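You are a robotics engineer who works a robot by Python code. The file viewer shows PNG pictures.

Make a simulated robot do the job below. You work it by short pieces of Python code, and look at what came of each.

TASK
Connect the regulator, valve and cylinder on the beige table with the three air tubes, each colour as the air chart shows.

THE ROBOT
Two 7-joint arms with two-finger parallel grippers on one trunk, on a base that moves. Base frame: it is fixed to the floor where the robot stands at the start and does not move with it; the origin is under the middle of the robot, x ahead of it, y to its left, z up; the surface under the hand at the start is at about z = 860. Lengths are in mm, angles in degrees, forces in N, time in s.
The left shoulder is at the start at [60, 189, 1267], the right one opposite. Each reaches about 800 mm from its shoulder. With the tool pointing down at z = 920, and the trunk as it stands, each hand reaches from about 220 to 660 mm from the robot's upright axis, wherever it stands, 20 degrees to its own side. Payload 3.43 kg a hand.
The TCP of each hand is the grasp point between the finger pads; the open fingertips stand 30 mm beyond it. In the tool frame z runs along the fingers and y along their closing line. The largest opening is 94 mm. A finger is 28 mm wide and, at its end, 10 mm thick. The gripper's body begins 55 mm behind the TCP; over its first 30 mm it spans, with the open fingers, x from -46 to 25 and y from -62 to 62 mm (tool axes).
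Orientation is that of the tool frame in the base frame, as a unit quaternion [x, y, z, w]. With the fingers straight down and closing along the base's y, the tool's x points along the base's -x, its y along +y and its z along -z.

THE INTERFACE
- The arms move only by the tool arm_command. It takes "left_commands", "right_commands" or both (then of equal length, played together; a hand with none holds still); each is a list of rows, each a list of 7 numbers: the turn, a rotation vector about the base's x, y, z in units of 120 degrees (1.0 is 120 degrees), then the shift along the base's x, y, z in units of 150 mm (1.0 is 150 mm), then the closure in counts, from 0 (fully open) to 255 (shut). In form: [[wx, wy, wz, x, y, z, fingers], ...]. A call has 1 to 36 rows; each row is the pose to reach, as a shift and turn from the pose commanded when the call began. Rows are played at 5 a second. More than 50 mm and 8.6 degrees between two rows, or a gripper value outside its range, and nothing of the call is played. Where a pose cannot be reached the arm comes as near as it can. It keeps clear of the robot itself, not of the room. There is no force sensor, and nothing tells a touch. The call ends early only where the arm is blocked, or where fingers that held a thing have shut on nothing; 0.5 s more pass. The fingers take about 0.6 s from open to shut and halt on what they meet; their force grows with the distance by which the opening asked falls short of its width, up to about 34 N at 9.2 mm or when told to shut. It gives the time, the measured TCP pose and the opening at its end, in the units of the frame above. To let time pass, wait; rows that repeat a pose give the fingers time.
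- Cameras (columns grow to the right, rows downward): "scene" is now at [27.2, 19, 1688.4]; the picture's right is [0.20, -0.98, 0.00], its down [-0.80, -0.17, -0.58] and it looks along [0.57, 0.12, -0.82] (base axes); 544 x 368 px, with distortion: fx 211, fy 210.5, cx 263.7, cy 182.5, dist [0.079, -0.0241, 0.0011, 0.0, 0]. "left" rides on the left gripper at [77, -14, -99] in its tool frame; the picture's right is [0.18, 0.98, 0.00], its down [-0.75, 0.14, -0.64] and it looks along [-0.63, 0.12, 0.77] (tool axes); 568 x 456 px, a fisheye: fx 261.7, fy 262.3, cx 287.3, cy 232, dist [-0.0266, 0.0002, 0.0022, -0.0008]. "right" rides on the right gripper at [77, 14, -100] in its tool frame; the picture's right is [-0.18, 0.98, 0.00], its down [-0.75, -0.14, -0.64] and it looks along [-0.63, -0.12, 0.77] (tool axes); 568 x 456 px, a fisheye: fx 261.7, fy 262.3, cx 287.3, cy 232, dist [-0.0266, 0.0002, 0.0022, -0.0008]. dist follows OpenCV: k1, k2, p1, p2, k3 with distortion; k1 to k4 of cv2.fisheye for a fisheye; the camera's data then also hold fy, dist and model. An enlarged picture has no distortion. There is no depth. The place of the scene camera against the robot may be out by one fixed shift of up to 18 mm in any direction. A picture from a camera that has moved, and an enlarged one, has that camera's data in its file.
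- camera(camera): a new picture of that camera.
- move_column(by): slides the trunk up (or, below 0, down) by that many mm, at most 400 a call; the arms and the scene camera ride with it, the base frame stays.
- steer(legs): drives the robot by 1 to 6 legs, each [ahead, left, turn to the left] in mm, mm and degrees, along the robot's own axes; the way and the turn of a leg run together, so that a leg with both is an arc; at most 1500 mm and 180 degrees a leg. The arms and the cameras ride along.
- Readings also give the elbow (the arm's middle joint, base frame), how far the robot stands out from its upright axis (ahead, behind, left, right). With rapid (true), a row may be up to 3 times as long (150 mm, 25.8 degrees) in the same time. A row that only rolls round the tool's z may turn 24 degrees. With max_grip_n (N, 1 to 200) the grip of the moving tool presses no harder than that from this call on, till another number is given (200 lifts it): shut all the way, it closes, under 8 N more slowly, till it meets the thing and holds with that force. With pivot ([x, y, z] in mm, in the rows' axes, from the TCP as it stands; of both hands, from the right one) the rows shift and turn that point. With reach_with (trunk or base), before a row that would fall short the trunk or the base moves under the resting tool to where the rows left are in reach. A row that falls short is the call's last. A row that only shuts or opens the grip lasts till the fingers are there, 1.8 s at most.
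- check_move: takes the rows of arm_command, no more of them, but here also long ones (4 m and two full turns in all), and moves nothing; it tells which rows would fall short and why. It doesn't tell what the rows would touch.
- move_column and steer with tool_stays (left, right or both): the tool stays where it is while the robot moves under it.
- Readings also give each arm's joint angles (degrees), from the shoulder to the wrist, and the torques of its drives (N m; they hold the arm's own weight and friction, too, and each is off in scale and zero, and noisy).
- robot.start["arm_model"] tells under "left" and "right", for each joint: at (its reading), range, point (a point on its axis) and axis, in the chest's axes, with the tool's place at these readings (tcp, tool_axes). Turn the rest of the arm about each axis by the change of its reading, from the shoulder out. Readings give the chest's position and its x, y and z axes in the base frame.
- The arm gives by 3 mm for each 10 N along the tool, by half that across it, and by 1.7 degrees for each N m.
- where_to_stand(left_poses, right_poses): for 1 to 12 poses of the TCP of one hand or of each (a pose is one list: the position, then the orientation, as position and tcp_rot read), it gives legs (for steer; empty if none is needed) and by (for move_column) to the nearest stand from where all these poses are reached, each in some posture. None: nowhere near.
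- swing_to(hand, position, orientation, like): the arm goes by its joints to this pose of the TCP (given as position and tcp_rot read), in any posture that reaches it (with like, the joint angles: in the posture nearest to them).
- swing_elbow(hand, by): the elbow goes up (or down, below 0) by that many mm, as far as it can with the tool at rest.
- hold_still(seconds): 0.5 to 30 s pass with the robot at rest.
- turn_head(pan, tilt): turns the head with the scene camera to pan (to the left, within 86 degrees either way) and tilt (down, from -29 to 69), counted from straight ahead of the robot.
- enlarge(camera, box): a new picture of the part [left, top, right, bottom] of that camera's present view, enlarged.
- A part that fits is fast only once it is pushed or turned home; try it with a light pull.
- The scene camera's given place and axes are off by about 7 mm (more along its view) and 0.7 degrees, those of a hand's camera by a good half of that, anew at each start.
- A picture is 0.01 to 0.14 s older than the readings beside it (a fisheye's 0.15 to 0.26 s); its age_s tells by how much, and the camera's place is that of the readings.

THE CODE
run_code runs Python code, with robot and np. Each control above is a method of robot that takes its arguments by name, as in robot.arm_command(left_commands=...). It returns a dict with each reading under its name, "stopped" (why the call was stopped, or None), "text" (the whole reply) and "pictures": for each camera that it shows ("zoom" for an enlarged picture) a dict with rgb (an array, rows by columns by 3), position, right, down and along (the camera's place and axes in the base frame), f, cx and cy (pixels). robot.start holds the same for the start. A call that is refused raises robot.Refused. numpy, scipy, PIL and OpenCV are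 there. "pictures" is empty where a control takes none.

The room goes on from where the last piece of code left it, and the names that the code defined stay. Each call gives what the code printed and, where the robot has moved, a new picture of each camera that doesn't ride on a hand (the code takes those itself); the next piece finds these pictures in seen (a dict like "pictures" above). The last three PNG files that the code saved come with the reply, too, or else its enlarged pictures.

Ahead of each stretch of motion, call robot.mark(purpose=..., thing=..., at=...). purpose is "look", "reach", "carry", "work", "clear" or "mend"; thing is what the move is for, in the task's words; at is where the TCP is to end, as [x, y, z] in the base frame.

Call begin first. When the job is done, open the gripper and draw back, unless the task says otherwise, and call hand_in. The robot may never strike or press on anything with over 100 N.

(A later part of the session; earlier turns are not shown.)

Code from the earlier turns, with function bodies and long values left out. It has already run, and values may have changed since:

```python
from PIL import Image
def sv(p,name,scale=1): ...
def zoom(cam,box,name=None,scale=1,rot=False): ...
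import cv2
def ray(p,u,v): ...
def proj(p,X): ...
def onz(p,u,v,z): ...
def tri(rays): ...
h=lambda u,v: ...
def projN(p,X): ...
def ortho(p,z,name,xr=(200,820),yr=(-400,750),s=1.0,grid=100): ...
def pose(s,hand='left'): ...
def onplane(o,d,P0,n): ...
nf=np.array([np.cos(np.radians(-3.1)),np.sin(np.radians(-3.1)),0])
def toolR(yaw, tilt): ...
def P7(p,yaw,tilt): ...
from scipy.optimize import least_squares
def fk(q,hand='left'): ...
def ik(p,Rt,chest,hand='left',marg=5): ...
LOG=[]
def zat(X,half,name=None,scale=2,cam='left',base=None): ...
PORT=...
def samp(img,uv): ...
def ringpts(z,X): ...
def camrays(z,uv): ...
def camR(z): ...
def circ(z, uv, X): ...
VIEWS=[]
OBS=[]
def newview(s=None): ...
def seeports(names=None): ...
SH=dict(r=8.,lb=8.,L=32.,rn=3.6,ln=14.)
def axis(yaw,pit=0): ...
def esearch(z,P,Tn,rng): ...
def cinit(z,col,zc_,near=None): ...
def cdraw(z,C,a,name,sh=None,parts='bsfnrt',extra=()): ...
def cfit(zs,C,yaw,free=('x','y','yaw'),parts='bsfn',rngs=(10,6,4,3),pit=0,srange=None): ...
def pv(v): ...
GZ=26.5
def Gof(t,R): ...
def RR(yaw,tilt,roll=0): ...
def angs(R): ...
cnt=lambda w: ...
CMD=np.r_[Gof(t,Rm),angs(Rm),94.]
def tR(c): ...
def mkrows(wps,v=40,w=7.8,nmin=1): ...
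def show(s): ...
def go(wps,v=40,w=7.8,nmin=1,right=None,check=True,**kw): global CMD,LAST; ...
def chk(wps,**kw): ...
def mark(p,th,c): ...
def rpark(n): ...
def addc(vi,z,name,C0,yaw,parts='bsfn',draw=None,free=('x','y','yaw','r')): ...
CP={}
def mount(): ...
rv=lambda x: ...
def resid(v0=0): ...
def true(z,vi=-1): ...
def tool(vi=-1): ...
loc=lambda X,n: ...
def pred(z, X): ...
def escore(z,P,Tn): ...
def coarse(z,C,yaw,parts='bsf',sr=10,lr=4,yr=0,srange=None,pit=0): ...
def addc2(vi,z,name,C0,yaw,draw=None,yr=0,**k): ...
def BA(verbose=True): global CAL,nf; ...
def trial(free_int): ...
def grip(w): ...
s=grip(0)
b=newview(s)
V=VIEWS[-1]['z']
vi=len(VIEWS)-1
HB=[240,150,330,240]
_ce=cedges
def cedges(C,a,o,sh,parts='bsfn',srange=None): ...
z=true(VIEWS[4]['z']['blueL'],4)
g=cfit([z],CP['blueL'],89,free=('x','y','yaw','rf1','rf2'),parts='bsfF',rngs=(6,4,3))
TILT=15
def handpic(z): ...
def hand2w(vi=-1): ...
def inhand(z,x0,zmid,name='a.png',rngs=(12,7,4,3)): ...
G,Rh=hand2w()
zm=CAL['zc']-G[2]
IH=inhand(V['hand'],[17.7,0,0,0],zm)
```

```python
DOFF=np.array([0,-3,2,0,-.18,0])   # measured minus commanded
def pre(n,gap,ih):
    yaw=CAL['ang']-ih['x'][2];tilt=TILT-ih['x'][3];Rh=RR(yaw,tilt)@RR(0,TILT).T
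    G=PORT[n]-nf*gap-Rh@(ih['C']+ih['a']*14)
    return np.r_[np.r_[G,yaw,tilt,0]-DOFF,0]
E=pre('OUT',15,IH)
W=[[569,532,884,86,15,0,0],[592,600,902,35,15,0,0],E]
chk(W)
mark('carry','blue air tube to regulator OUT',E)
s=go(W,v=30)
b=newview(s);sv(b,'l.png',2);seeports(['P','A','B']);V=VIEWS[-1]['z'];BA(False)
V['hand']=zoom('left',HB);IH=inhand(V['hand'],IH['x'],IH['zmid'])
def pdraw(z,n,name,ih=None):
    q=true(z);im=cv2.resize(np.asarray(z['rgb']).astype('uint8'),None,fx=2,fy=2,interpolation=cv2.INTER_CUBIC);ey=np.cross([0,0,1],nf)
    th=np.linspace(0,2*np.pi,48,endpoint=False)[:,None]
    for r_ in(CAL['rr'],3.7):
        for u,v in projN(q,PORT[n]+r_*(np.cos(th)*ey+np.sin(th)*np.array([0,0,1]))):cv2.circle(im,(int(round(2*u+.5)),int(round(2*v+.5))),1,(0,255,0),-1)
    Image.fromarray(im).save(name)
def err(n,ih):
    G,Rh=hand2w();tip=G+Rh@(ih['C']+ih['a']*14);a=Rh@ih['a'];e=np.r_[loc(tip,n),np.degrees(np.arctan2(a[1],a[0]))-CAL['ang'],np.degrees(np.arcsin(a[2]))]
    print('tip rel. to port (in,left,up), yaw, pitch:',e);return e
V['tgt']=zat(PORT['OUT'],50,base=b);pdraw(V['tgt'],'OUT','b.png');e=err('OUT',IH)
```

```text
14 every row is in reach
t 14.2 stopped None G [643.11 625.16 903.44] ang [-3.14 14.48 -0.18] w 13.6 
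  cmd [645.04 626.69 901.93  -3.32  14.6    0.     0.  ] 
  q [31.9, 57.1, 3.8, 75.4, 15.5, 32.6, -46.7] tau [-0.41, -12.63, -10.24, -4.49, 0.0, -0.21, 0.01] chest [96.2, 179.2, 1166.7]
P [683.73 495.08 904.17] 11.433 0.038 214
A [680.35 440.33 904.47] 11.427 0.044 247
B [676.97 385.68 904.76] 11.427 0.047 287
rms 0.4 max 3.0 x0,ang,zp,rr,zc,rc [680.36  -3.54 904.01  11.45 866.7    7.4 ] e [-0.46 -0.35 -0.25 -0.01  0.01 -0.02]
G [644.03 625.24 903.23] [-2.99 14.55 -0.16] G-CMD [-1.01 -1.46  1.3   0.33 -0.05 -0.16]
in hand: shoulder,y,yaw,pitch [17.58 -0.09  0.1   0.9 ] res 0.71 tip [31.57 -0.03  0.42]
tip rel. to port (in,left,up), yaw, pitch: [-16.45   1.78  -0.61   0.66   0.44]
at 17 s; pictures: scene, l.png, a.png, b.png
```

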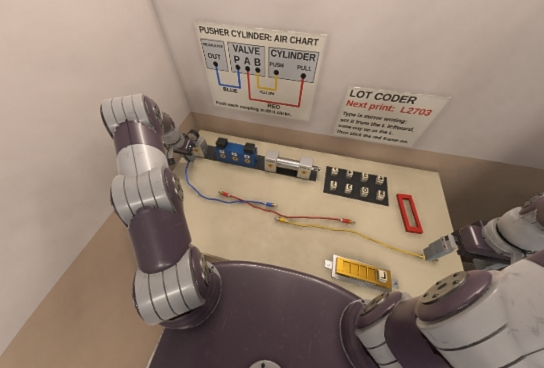

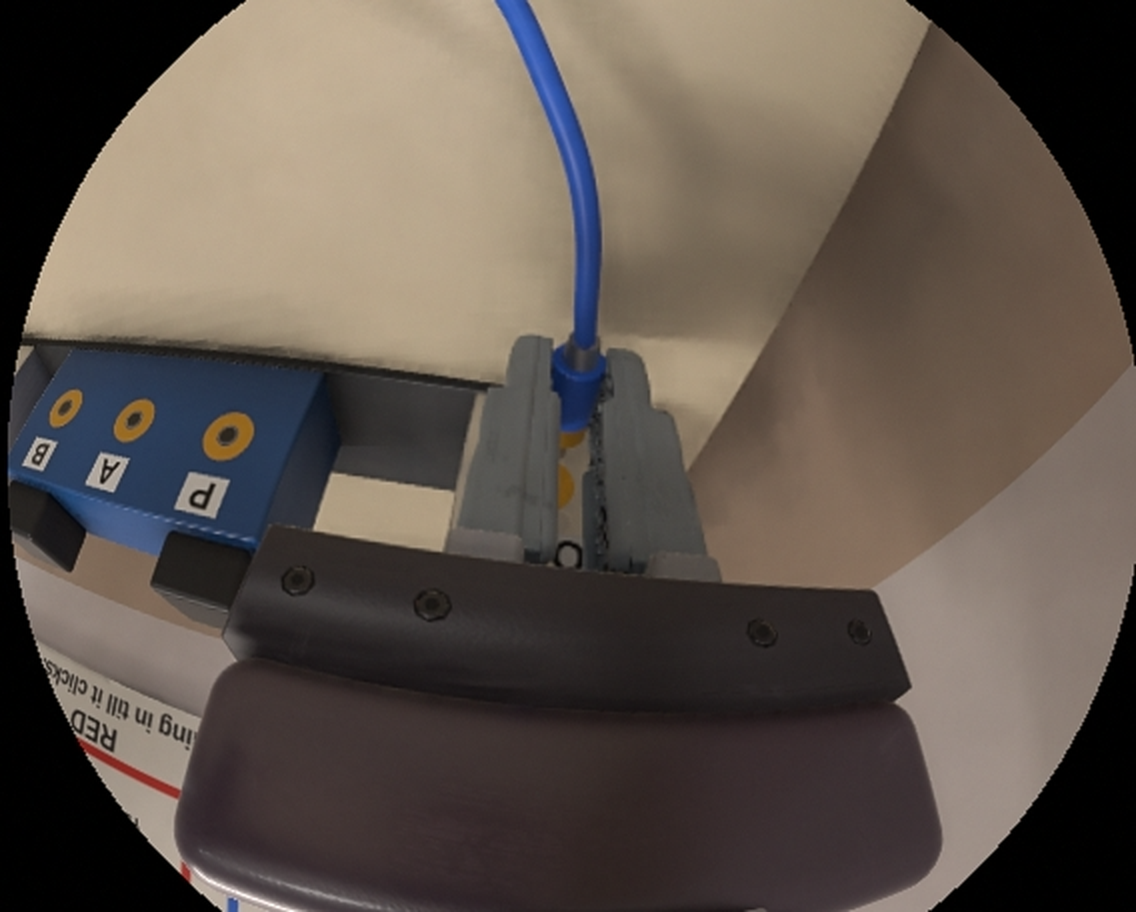

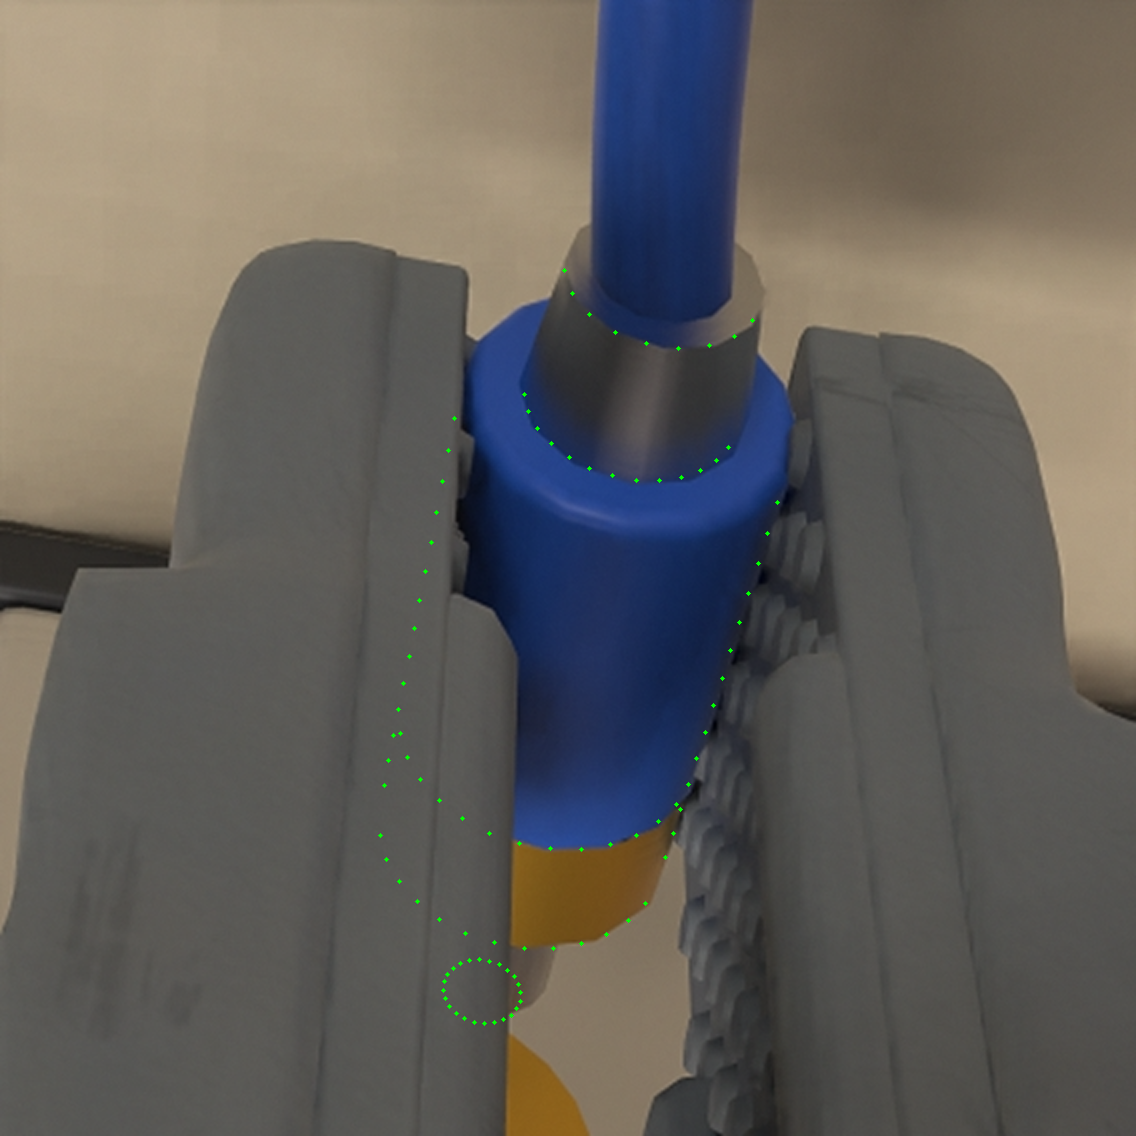

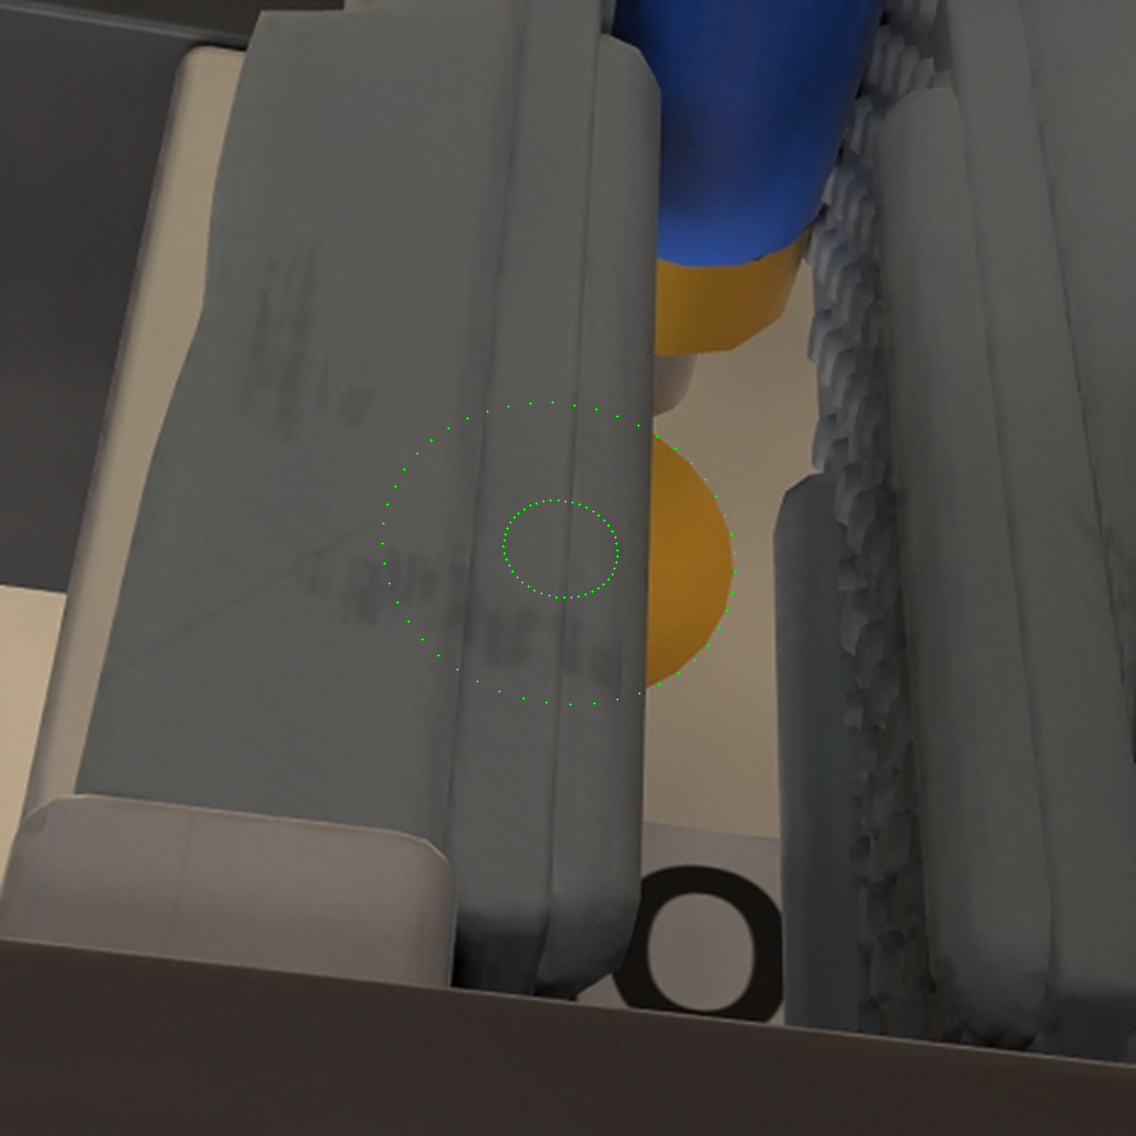

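```python
def step(din,dl=0,du=0,dyaw=0,dpit=0,arm=31.5):
    ey=np.cross([0,0,1],nf);c=CMD.copy()
    c[:3]+=nf*din+ey*(dl-arm*np.radians(dyaw))+np.array([0,0,du-arm*np.radians(dpit)]);c[3]+=dyaw;c[4]+=dpit;return c
def quick():
    # pose of the newest view alone, with the map and mount held fixed
    vi=len(VIEWS)-1;b=VIEWS[-1]['b'];R0=camR(b);ob=[o for o in OBS if o['v']==vi];sg=np.array([1.3]*3+[.08]*3)
    def f(e):
        o=b['position']+R0@CAL['dt']+e[:3];R=rv(e[3:])@R0@rv(CAL['dr']);r=[e/sg]
        for q in ob:
            c=R.T@(CAL['X'][q['n']]-o);L=np.linalg.norm(c);r.append((c/L-q['d'])/(.0003+.1/L))
            if q.get('k'):r.append([(q['k']*L-CAL['rr'])/.04])
        return np.concatenate(r)
    r=least_squares(f,np.zeros(6));e=r.x
    while len(CAL['o'])<=vi:
        CAL['o']=np.r_[CAL['o'],[np.zeros(3)]];CAL['R']=np.r_[CAL['R'],[np.eye(3)]]
    CAL['o'][vi]=b['position']+R0@CAL['dt']+e[:3];CAL['R'][vi]=rv(e[3:])@R0@rv(CAL['dr'])
    t,R=tool();print('e',e,'max',abs(r.fun).max().round(1),'G-CMD',np.r_[Gof(t,R),angs(R)]-CMD[:6])
def look(n,others,full=False):
    global IH,V,b
    b=newview(LAST);seeports(others);V=VIEWS[-1]['z']
    BA(False) if full else quick()
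    V['hand']=zoom('left',HB);IH=inhand(V['hand'],IH['x'],IH['zmid'])
    V['tgt']=zat(PORT[n],50,base=b);pdraw(V['tgt'],n,'b.png');return err(n,IH)
s=go([step(14,-1.78,.75,-.5)],v=10)
e=look('OUT',['P','A','B'])
```

```text
t 17.6 stopped None G [658.51 622.94 904.52] ang [-3.48 14.25 -0.14] w 13.6 
  cmd [658.92 624.33 902.68  -3.82  14.6    0.     0.  ] 
  q [30.8, 59.8, 2.4, 71.5, 14.2, 35.1, -44.7] tau [-0.17, -12.97, -9.8, -4.42, 0.2, -0.35, -0.05] chest [97.8, 178.7, 1166.4]
P [684.07 494.99 904.9 ] 11.318 0.033 203
A [680.72 440.83 905.27] 11.321 0.037 237
B [677.35 386.49 905.52] 11.329 0.258 278
e [-1.79  0.64 -0.08  0.    0.01 -0.02] max 1.4 G-CMD [-1.44 -1.63  0.61  0.37 -0.1  -0.26]
in hand: shoulder,y,yaw,pitch [17.61 -0.07 -0.04  1.08] res 0.5 tip [31.61 -0.09  0.52]
tip rel. to port (in,left,up), yaw, pitch: [-2.82 -0.24 -0.47  0.05  0.58]
at 18 s; pictures: scene, a.png, b.png
```

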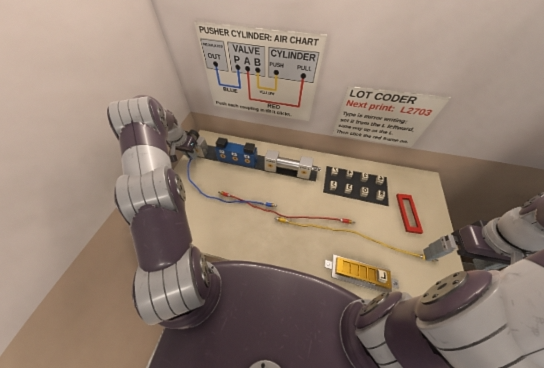

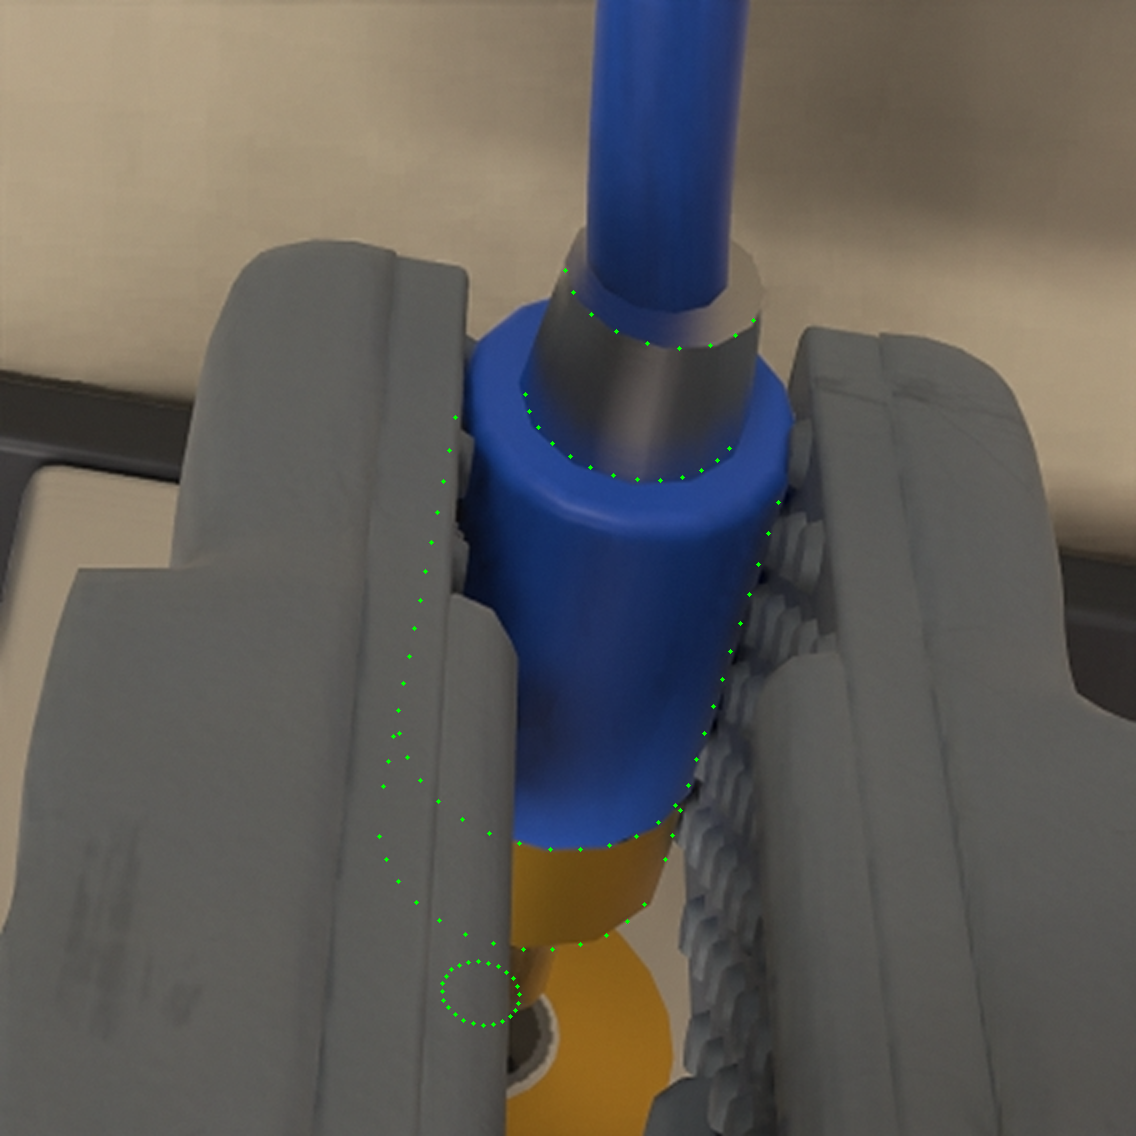

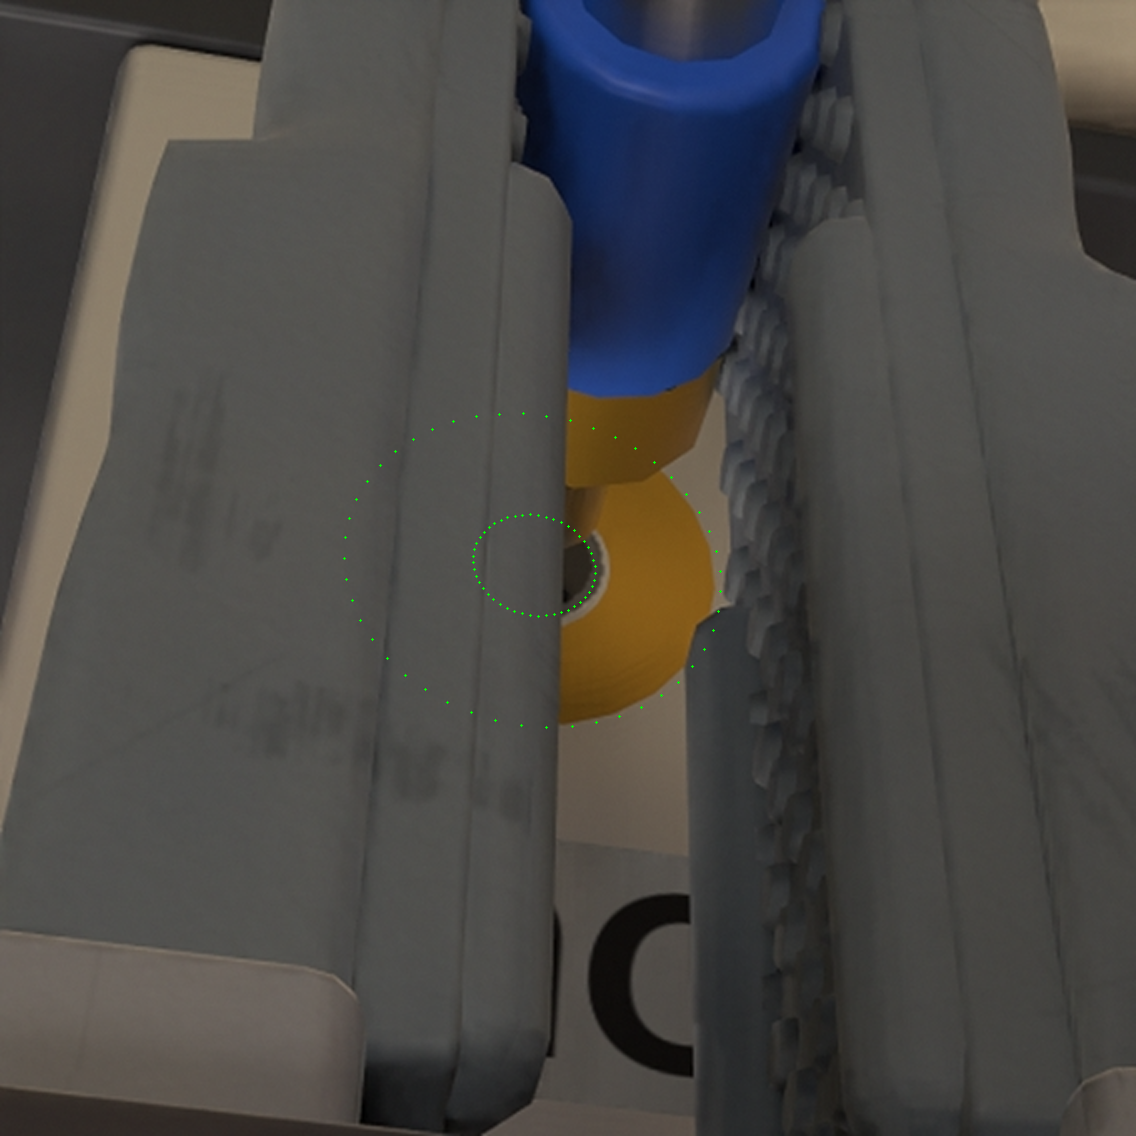

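```python
mark('work','blue air tube into regulator OUT',step(17))
s=go([step(2,.1,.6),step(11,.1,.7)],v=4)
e=look('OUT',['P','A','B'])
```

```text
t 18.8 stopped None G [668.91 623.38 904.02] ang [-3.61 14.26 -0.24] w 13.6 
  cmd [669.91 623.75 903.38  -3.82  14.6    0.     0.  ] 
  q [30.2, 61.8, 1.3, 68.5, 13.4, 37.2, -43.3] tau [-0.72, -12.54, -10.79, -5.65, 0.27, -1.32, 0.04] chest [96.2, 177.2, 1167.7]
P [684.   493.8  903.36] 11.529 0.042 198
A [680.59 438.73 903.88] 11.546 0.049 233
B [677.16 383.27 904.08] 11.541 0.294 275
e [ 0.49 -0.31 -0.35  0.   -0.   -0.  ] max 0.7 G-CMD [-0.87 -1.88  0.05  0.08 -0.19 -0.35]
in hand: shoulder,y,yaw,pitch [17.63 -0.09 -0.    1.12] res 0.52 tip [31.62 -0.09  0.54]
tip rel. to port (in,left,up), yaw, pitch: [ 8.77 -0.52 -0.36 -0.2   0.53]
at 20 s; pictures: scene, a.png, b.png
```

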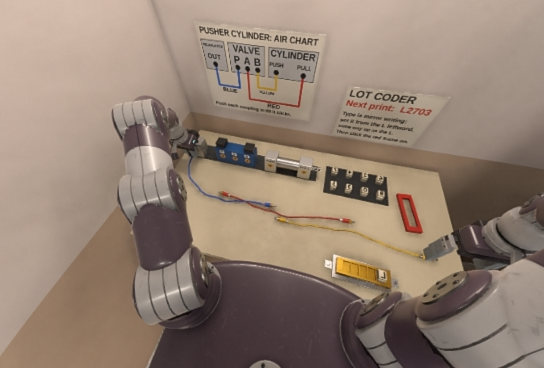

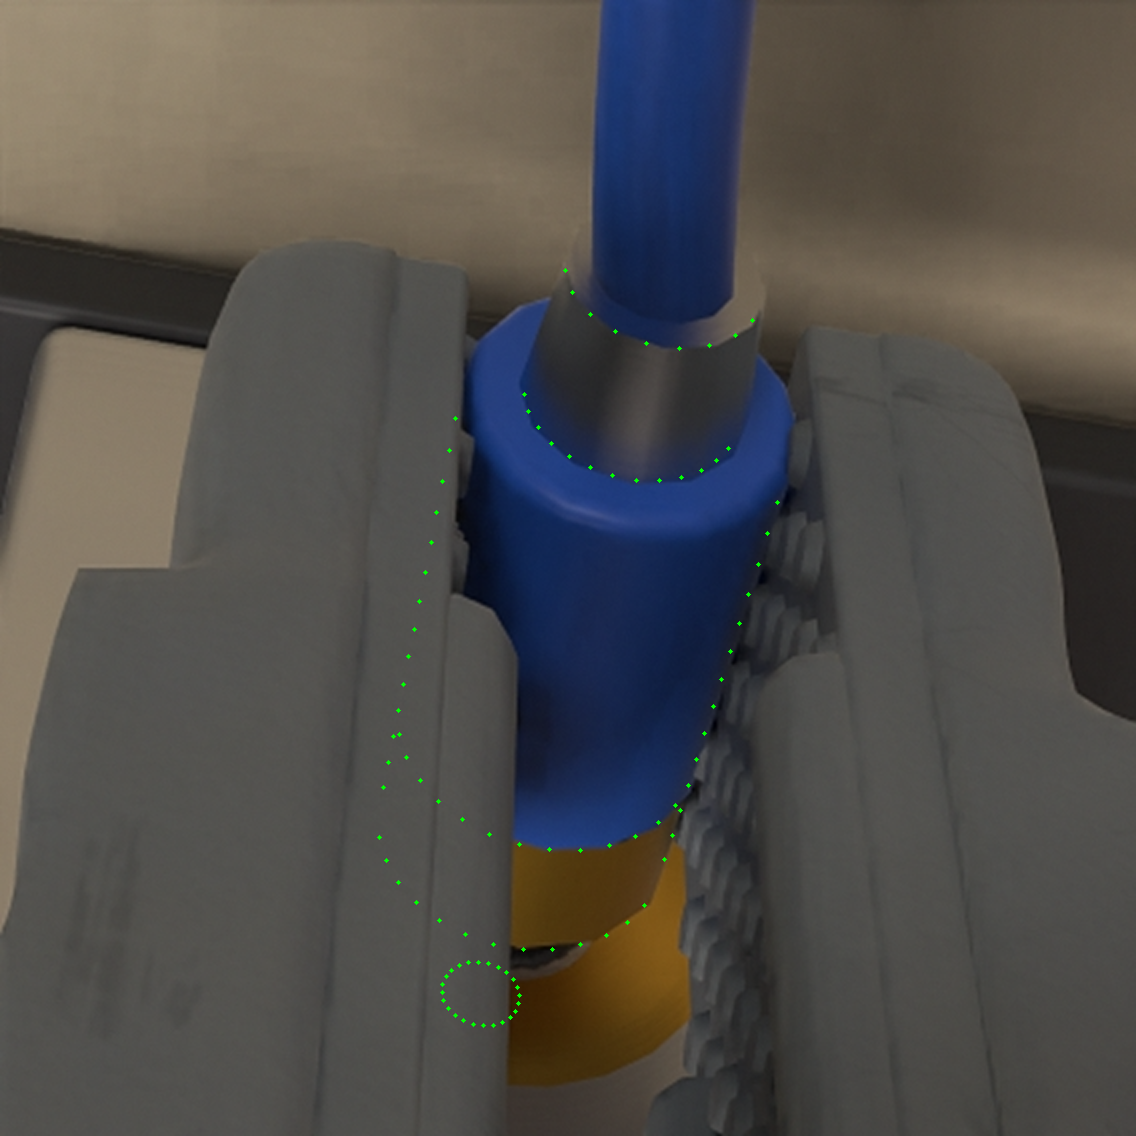

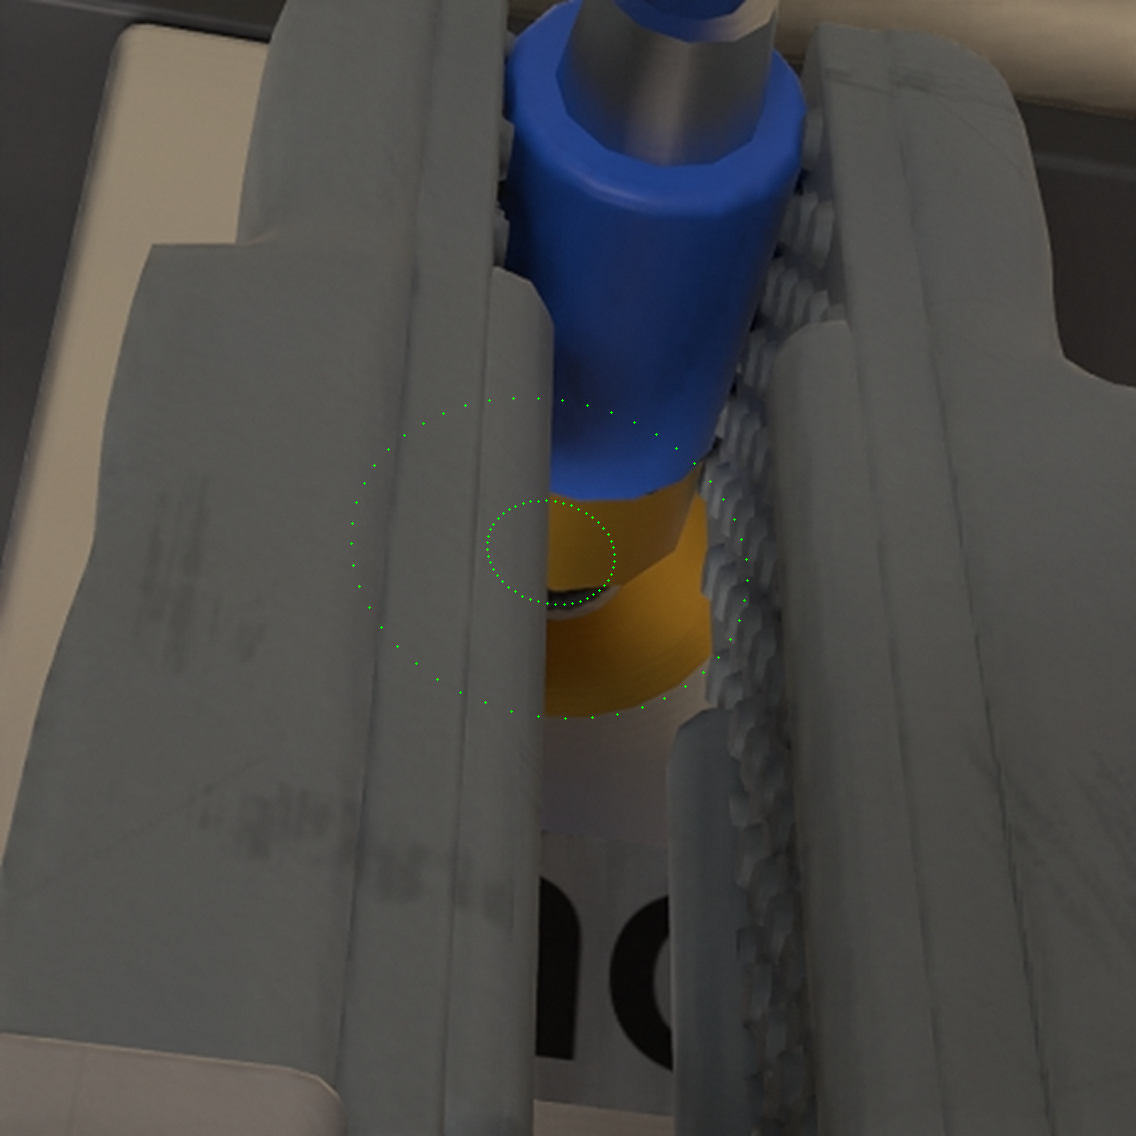

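```python
s=go([step(8.3,.3,.3)],v=4)
e=look('OUT',['P','A']);VIEWS[-1]['load']=True
```

```text
t 21.2 stopped None G [672.3  621.38 903.99] ang [-3.61 14.03 -0.25] w 13.6 
  cmd [678.21 623.53 903.68  -3.82  14.6    0.     0.  ] 
  q [29.8, 63.3, 0.5, 66.3, 12.3, 38.9, -41.7] tau [-2.34, -14.18, -12.34, -7.36, 1.26, -2.31, -0.03] chest [94.3, 178.1, 1168.4]
P [683.97 493.33 903.17] 11.553 0.039 195
A [680.55 438.04 903.57] 11.551 0.044 230
e [ 0.64 -0.   -0.25  0.   -0.   -0.  ] max 0.5 G-CMD [-4.53 -1.87  0.04  0.28 -0.62 -0.42]
in hand: shoulder,y,yaw,pitch [17.64  0.    0.14  1.17] res 0.49 tip [31.63  0.08  0.57]
tip rel. to port (in,left,up), yaw, pitch: [13.43 -0.15 -0.28  0.15  0.15]
at 22 s; pictures: scene, a.png, b.png
```

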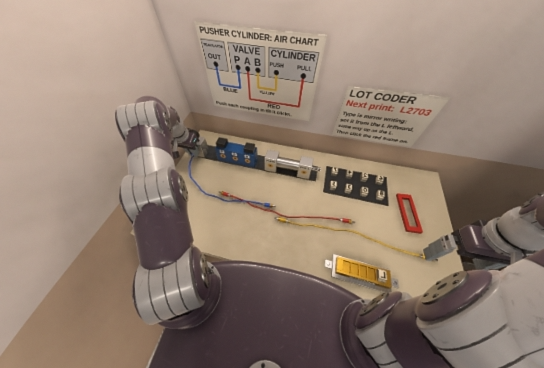

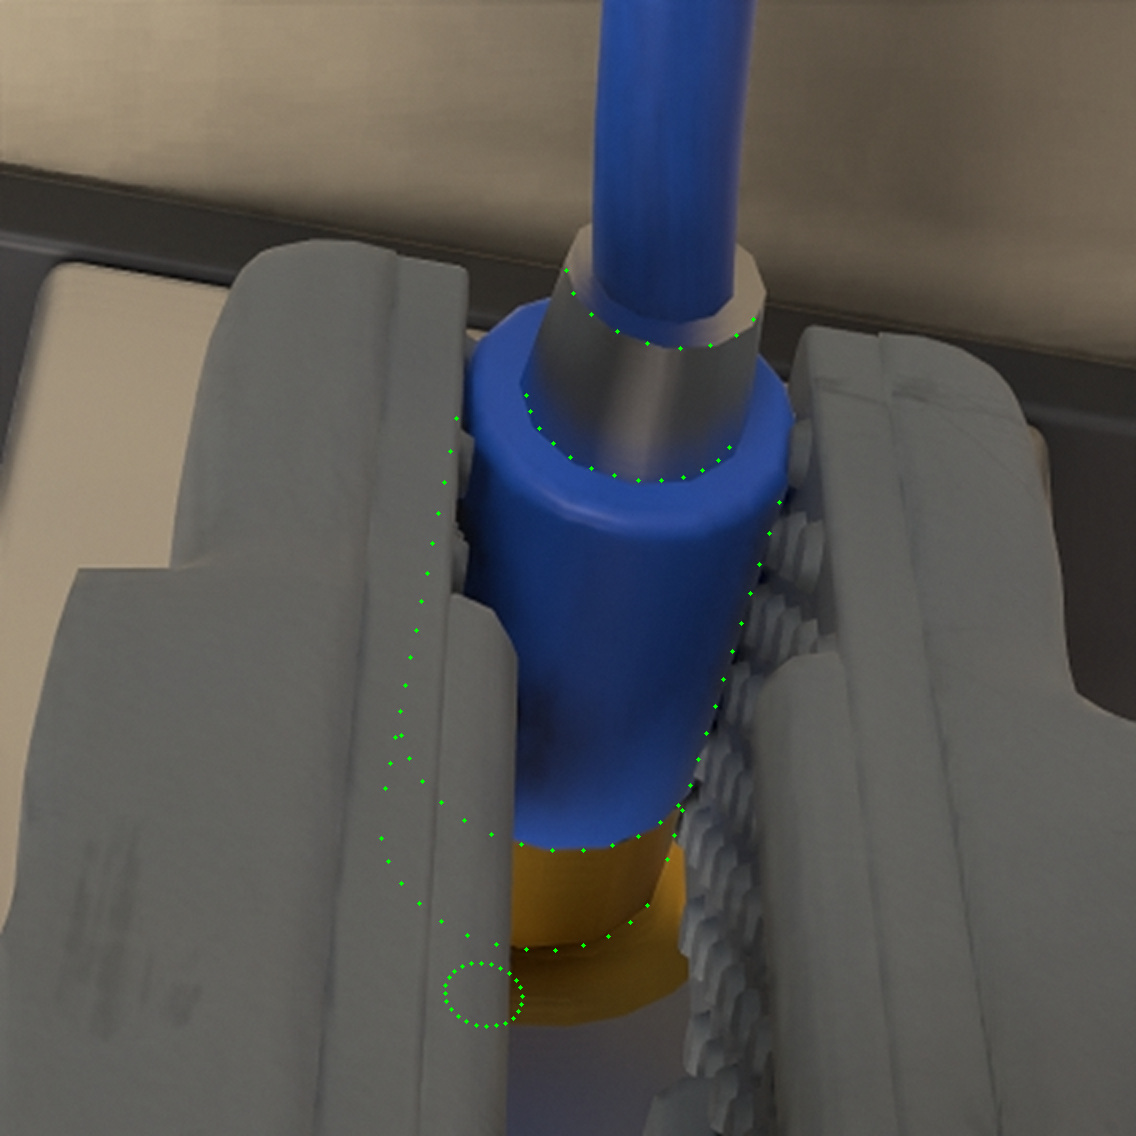

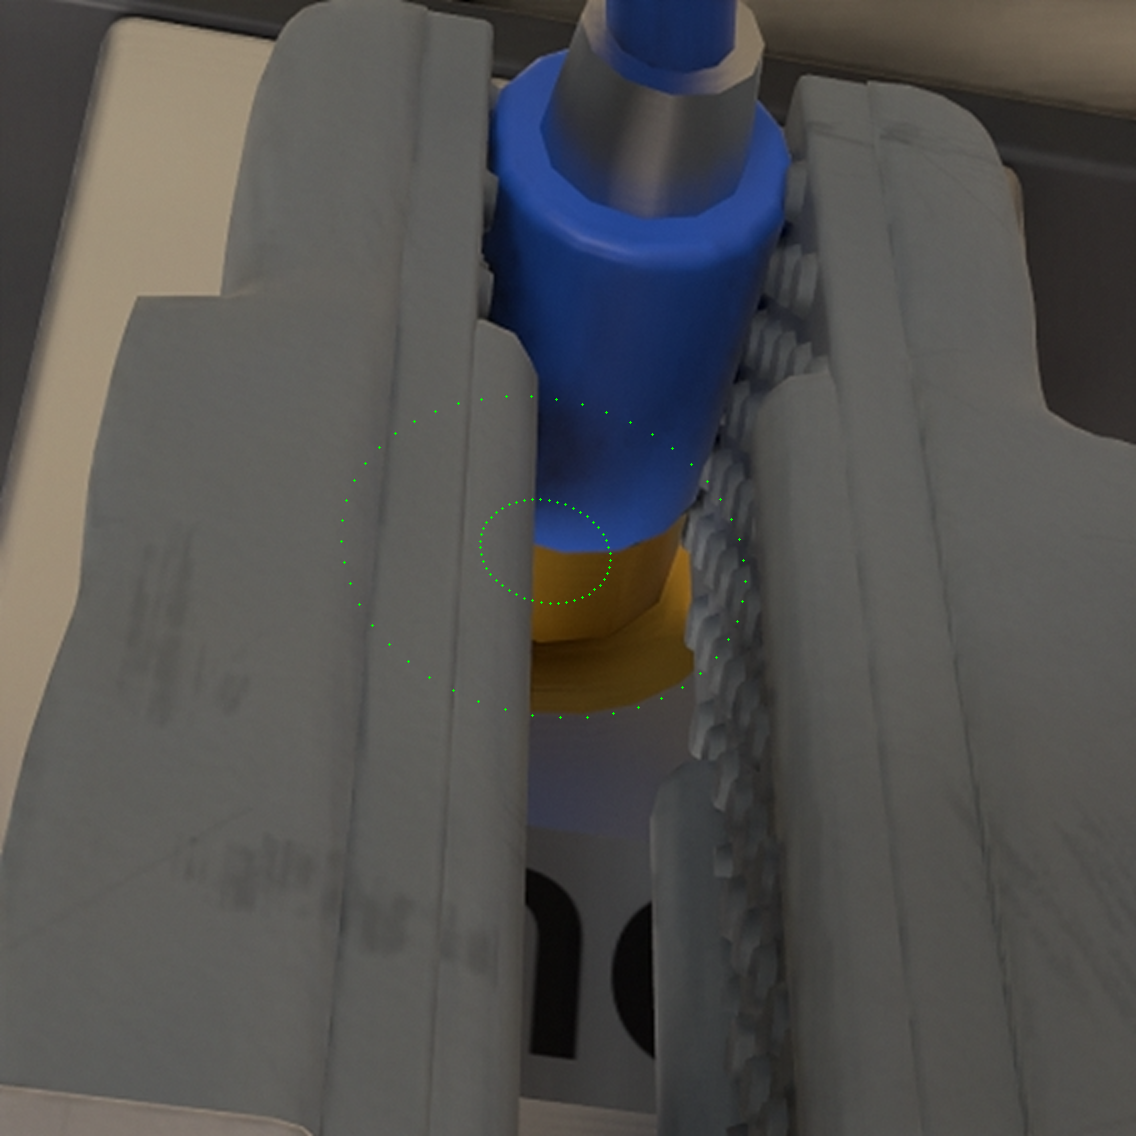

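```python
def force(s,s0):
    q=np.array(s['left_joint angles']);J=[]
    for i in range(7):
        dq=q.copy();dq[i]+=.01;J.append((Gof(*fk(dq)[:2])-Gof(*fk(q)[:2]))/np.radians(.01)/1000)
    w=1/np.array([.5,.7,.6,.5,.15,.15,.15]);F=np.linalg.lstsq(np.array(J)*w[:,None],(np.array(s['left_joint torques'])-s0['left_joint torques'])*w,rcond=None)[0]
    print('force by hand (in,left,up)',np.array([F@nf,F@np.cross([0,0,1],nf),F[2]]));return F
sfree=LOG[-3][1];force(LOG[-2][1],sfree);force(s,sfree)
s=go([step(3)],v=4);force(s,sfree)
e=look('OUT',['P','A']);VIEWS[-1]['load']=True
```

```text
force by hand (in,left,up) [ 4.63  2.08 -2.5 ]
force by hand (in,left,up) [11.21  1.19 -2.2 ]
t 22.9 stopped None G [674.5  621.17 905.17] ang [-3.84 13.8  -0.23] w 13.6 
  cmd [681.2  623.35 903.68  -3.82  14.6    0.     0.  ] 
  q [29.6, 64.0, 0.3, 65.4, 12.1, 39.5, -41.7] tau [-3.26, -14.39, -13.16, -8.23, 1.44, -3.08, -0.07] chest [95.0, 178.7, 1166.6]
force by hand (in,left,up) [15.19  2.05 -3.61]
P [684.04 494.45 905.02] 11.526 0.046 196
A [680.62 439.27 905.3 ] 11.525 0.055 231
e [ 0.19 -0.73 -1.7   0.01  0.01 -0.01] max 1.3 G-CMD [-6.11 -1.6   0.3  -0.1  -0.74 -0.3 ]
in hand: shoulder,y,yaw,pitch [17.62 -0.04 -0.05  1.17] res 0.56 tip [31.61 -0.07  0.57]
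tip rel. to port (in,left,up), yaw, pitch: [14.82 -0.33 -0.08 -0.42  0.03]
at 24 s; pictures: scene, a.png, b.png
```

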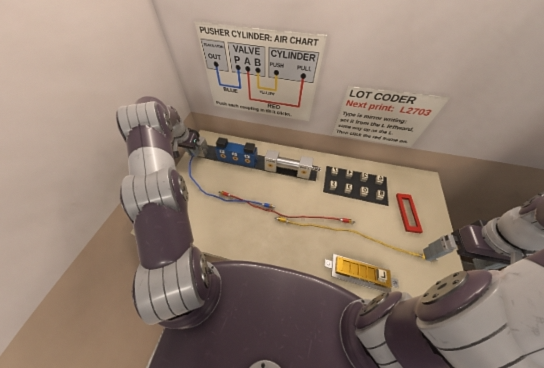

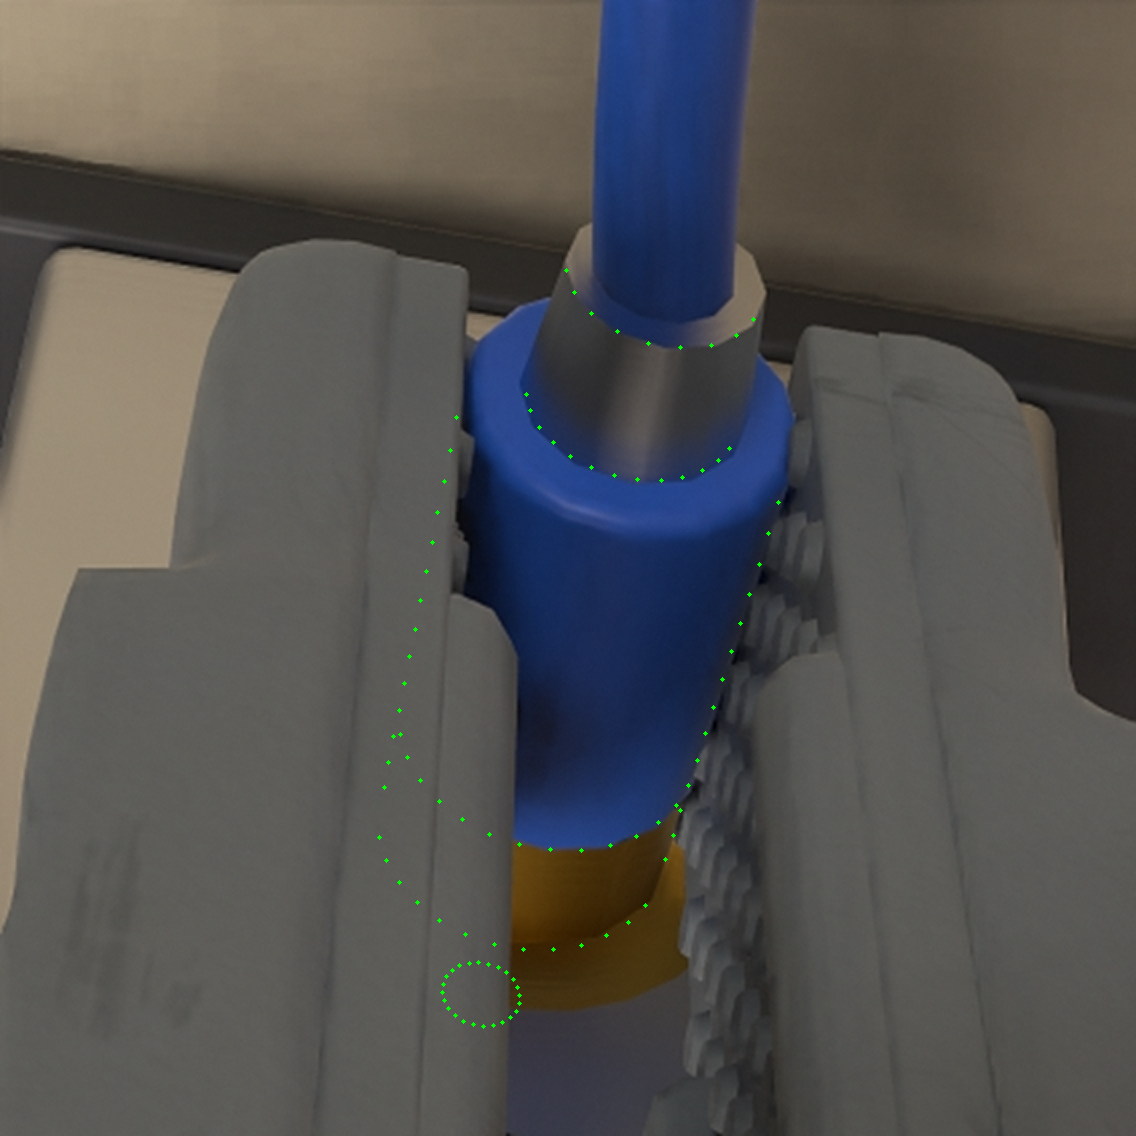

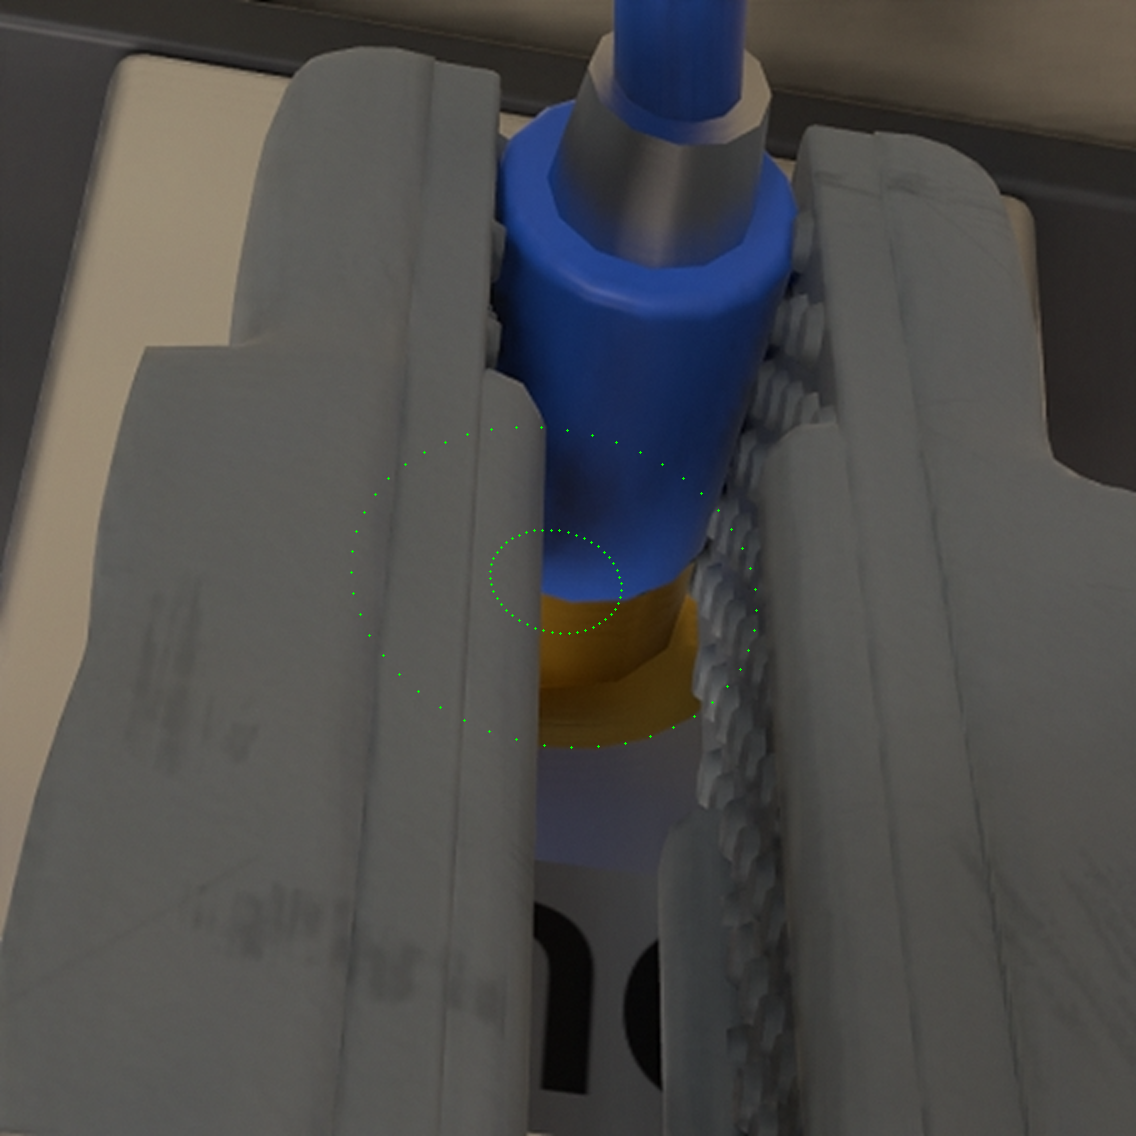

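```python
s=go([step(-8.8)],v=6);force(s,sfree)
e=look('OUT',['P','A']);VIEWS[-1]['load']=True
zs_=zoom('scene',[180,160,300,235],'c.png',2)
```

```text
t 25.2 stopped None G [674.67 621.31 904.96] ang [-3.94 14.61 -0.07] w 13.6 
  cmd [672.42 623.89 903.68  -3.82  14.6    0.     0.  ] 
  q [30.0, 62.5, 1.1, 67.2, 13.3, 37.8, -43.3] tau [0.87, -12.84, -9.96, -4.04, -0.19, 0.11, 0.0] chest [98.1, 179.2, 1167.7]
force by hand (in,left,up) [-3.46  0.38  1.67]
P [684.   493.78 904.04] 11.537 0.035 195
A [680.57 438.35 904.29] 11.564 0.039 231
e [ 0.53 -0.36 -0.99  0.    0.    0.01] max 0.8 G-CMD [ 3.17 -2.17 -0.2  -0.31 -0.11 -0.21]
in hand: shoulder,y,yaw,pitch [17.63 -0.03  0.01  1.16] res 0.62 tip [31.62 -0.03  0.57]
tip rel. to port (in,left,up), yaw, pitch: [15.33 -0.4  -0.24 -0.57  0.65]
at 25 s; pictures: scene, a.png, b.png, c.png
```

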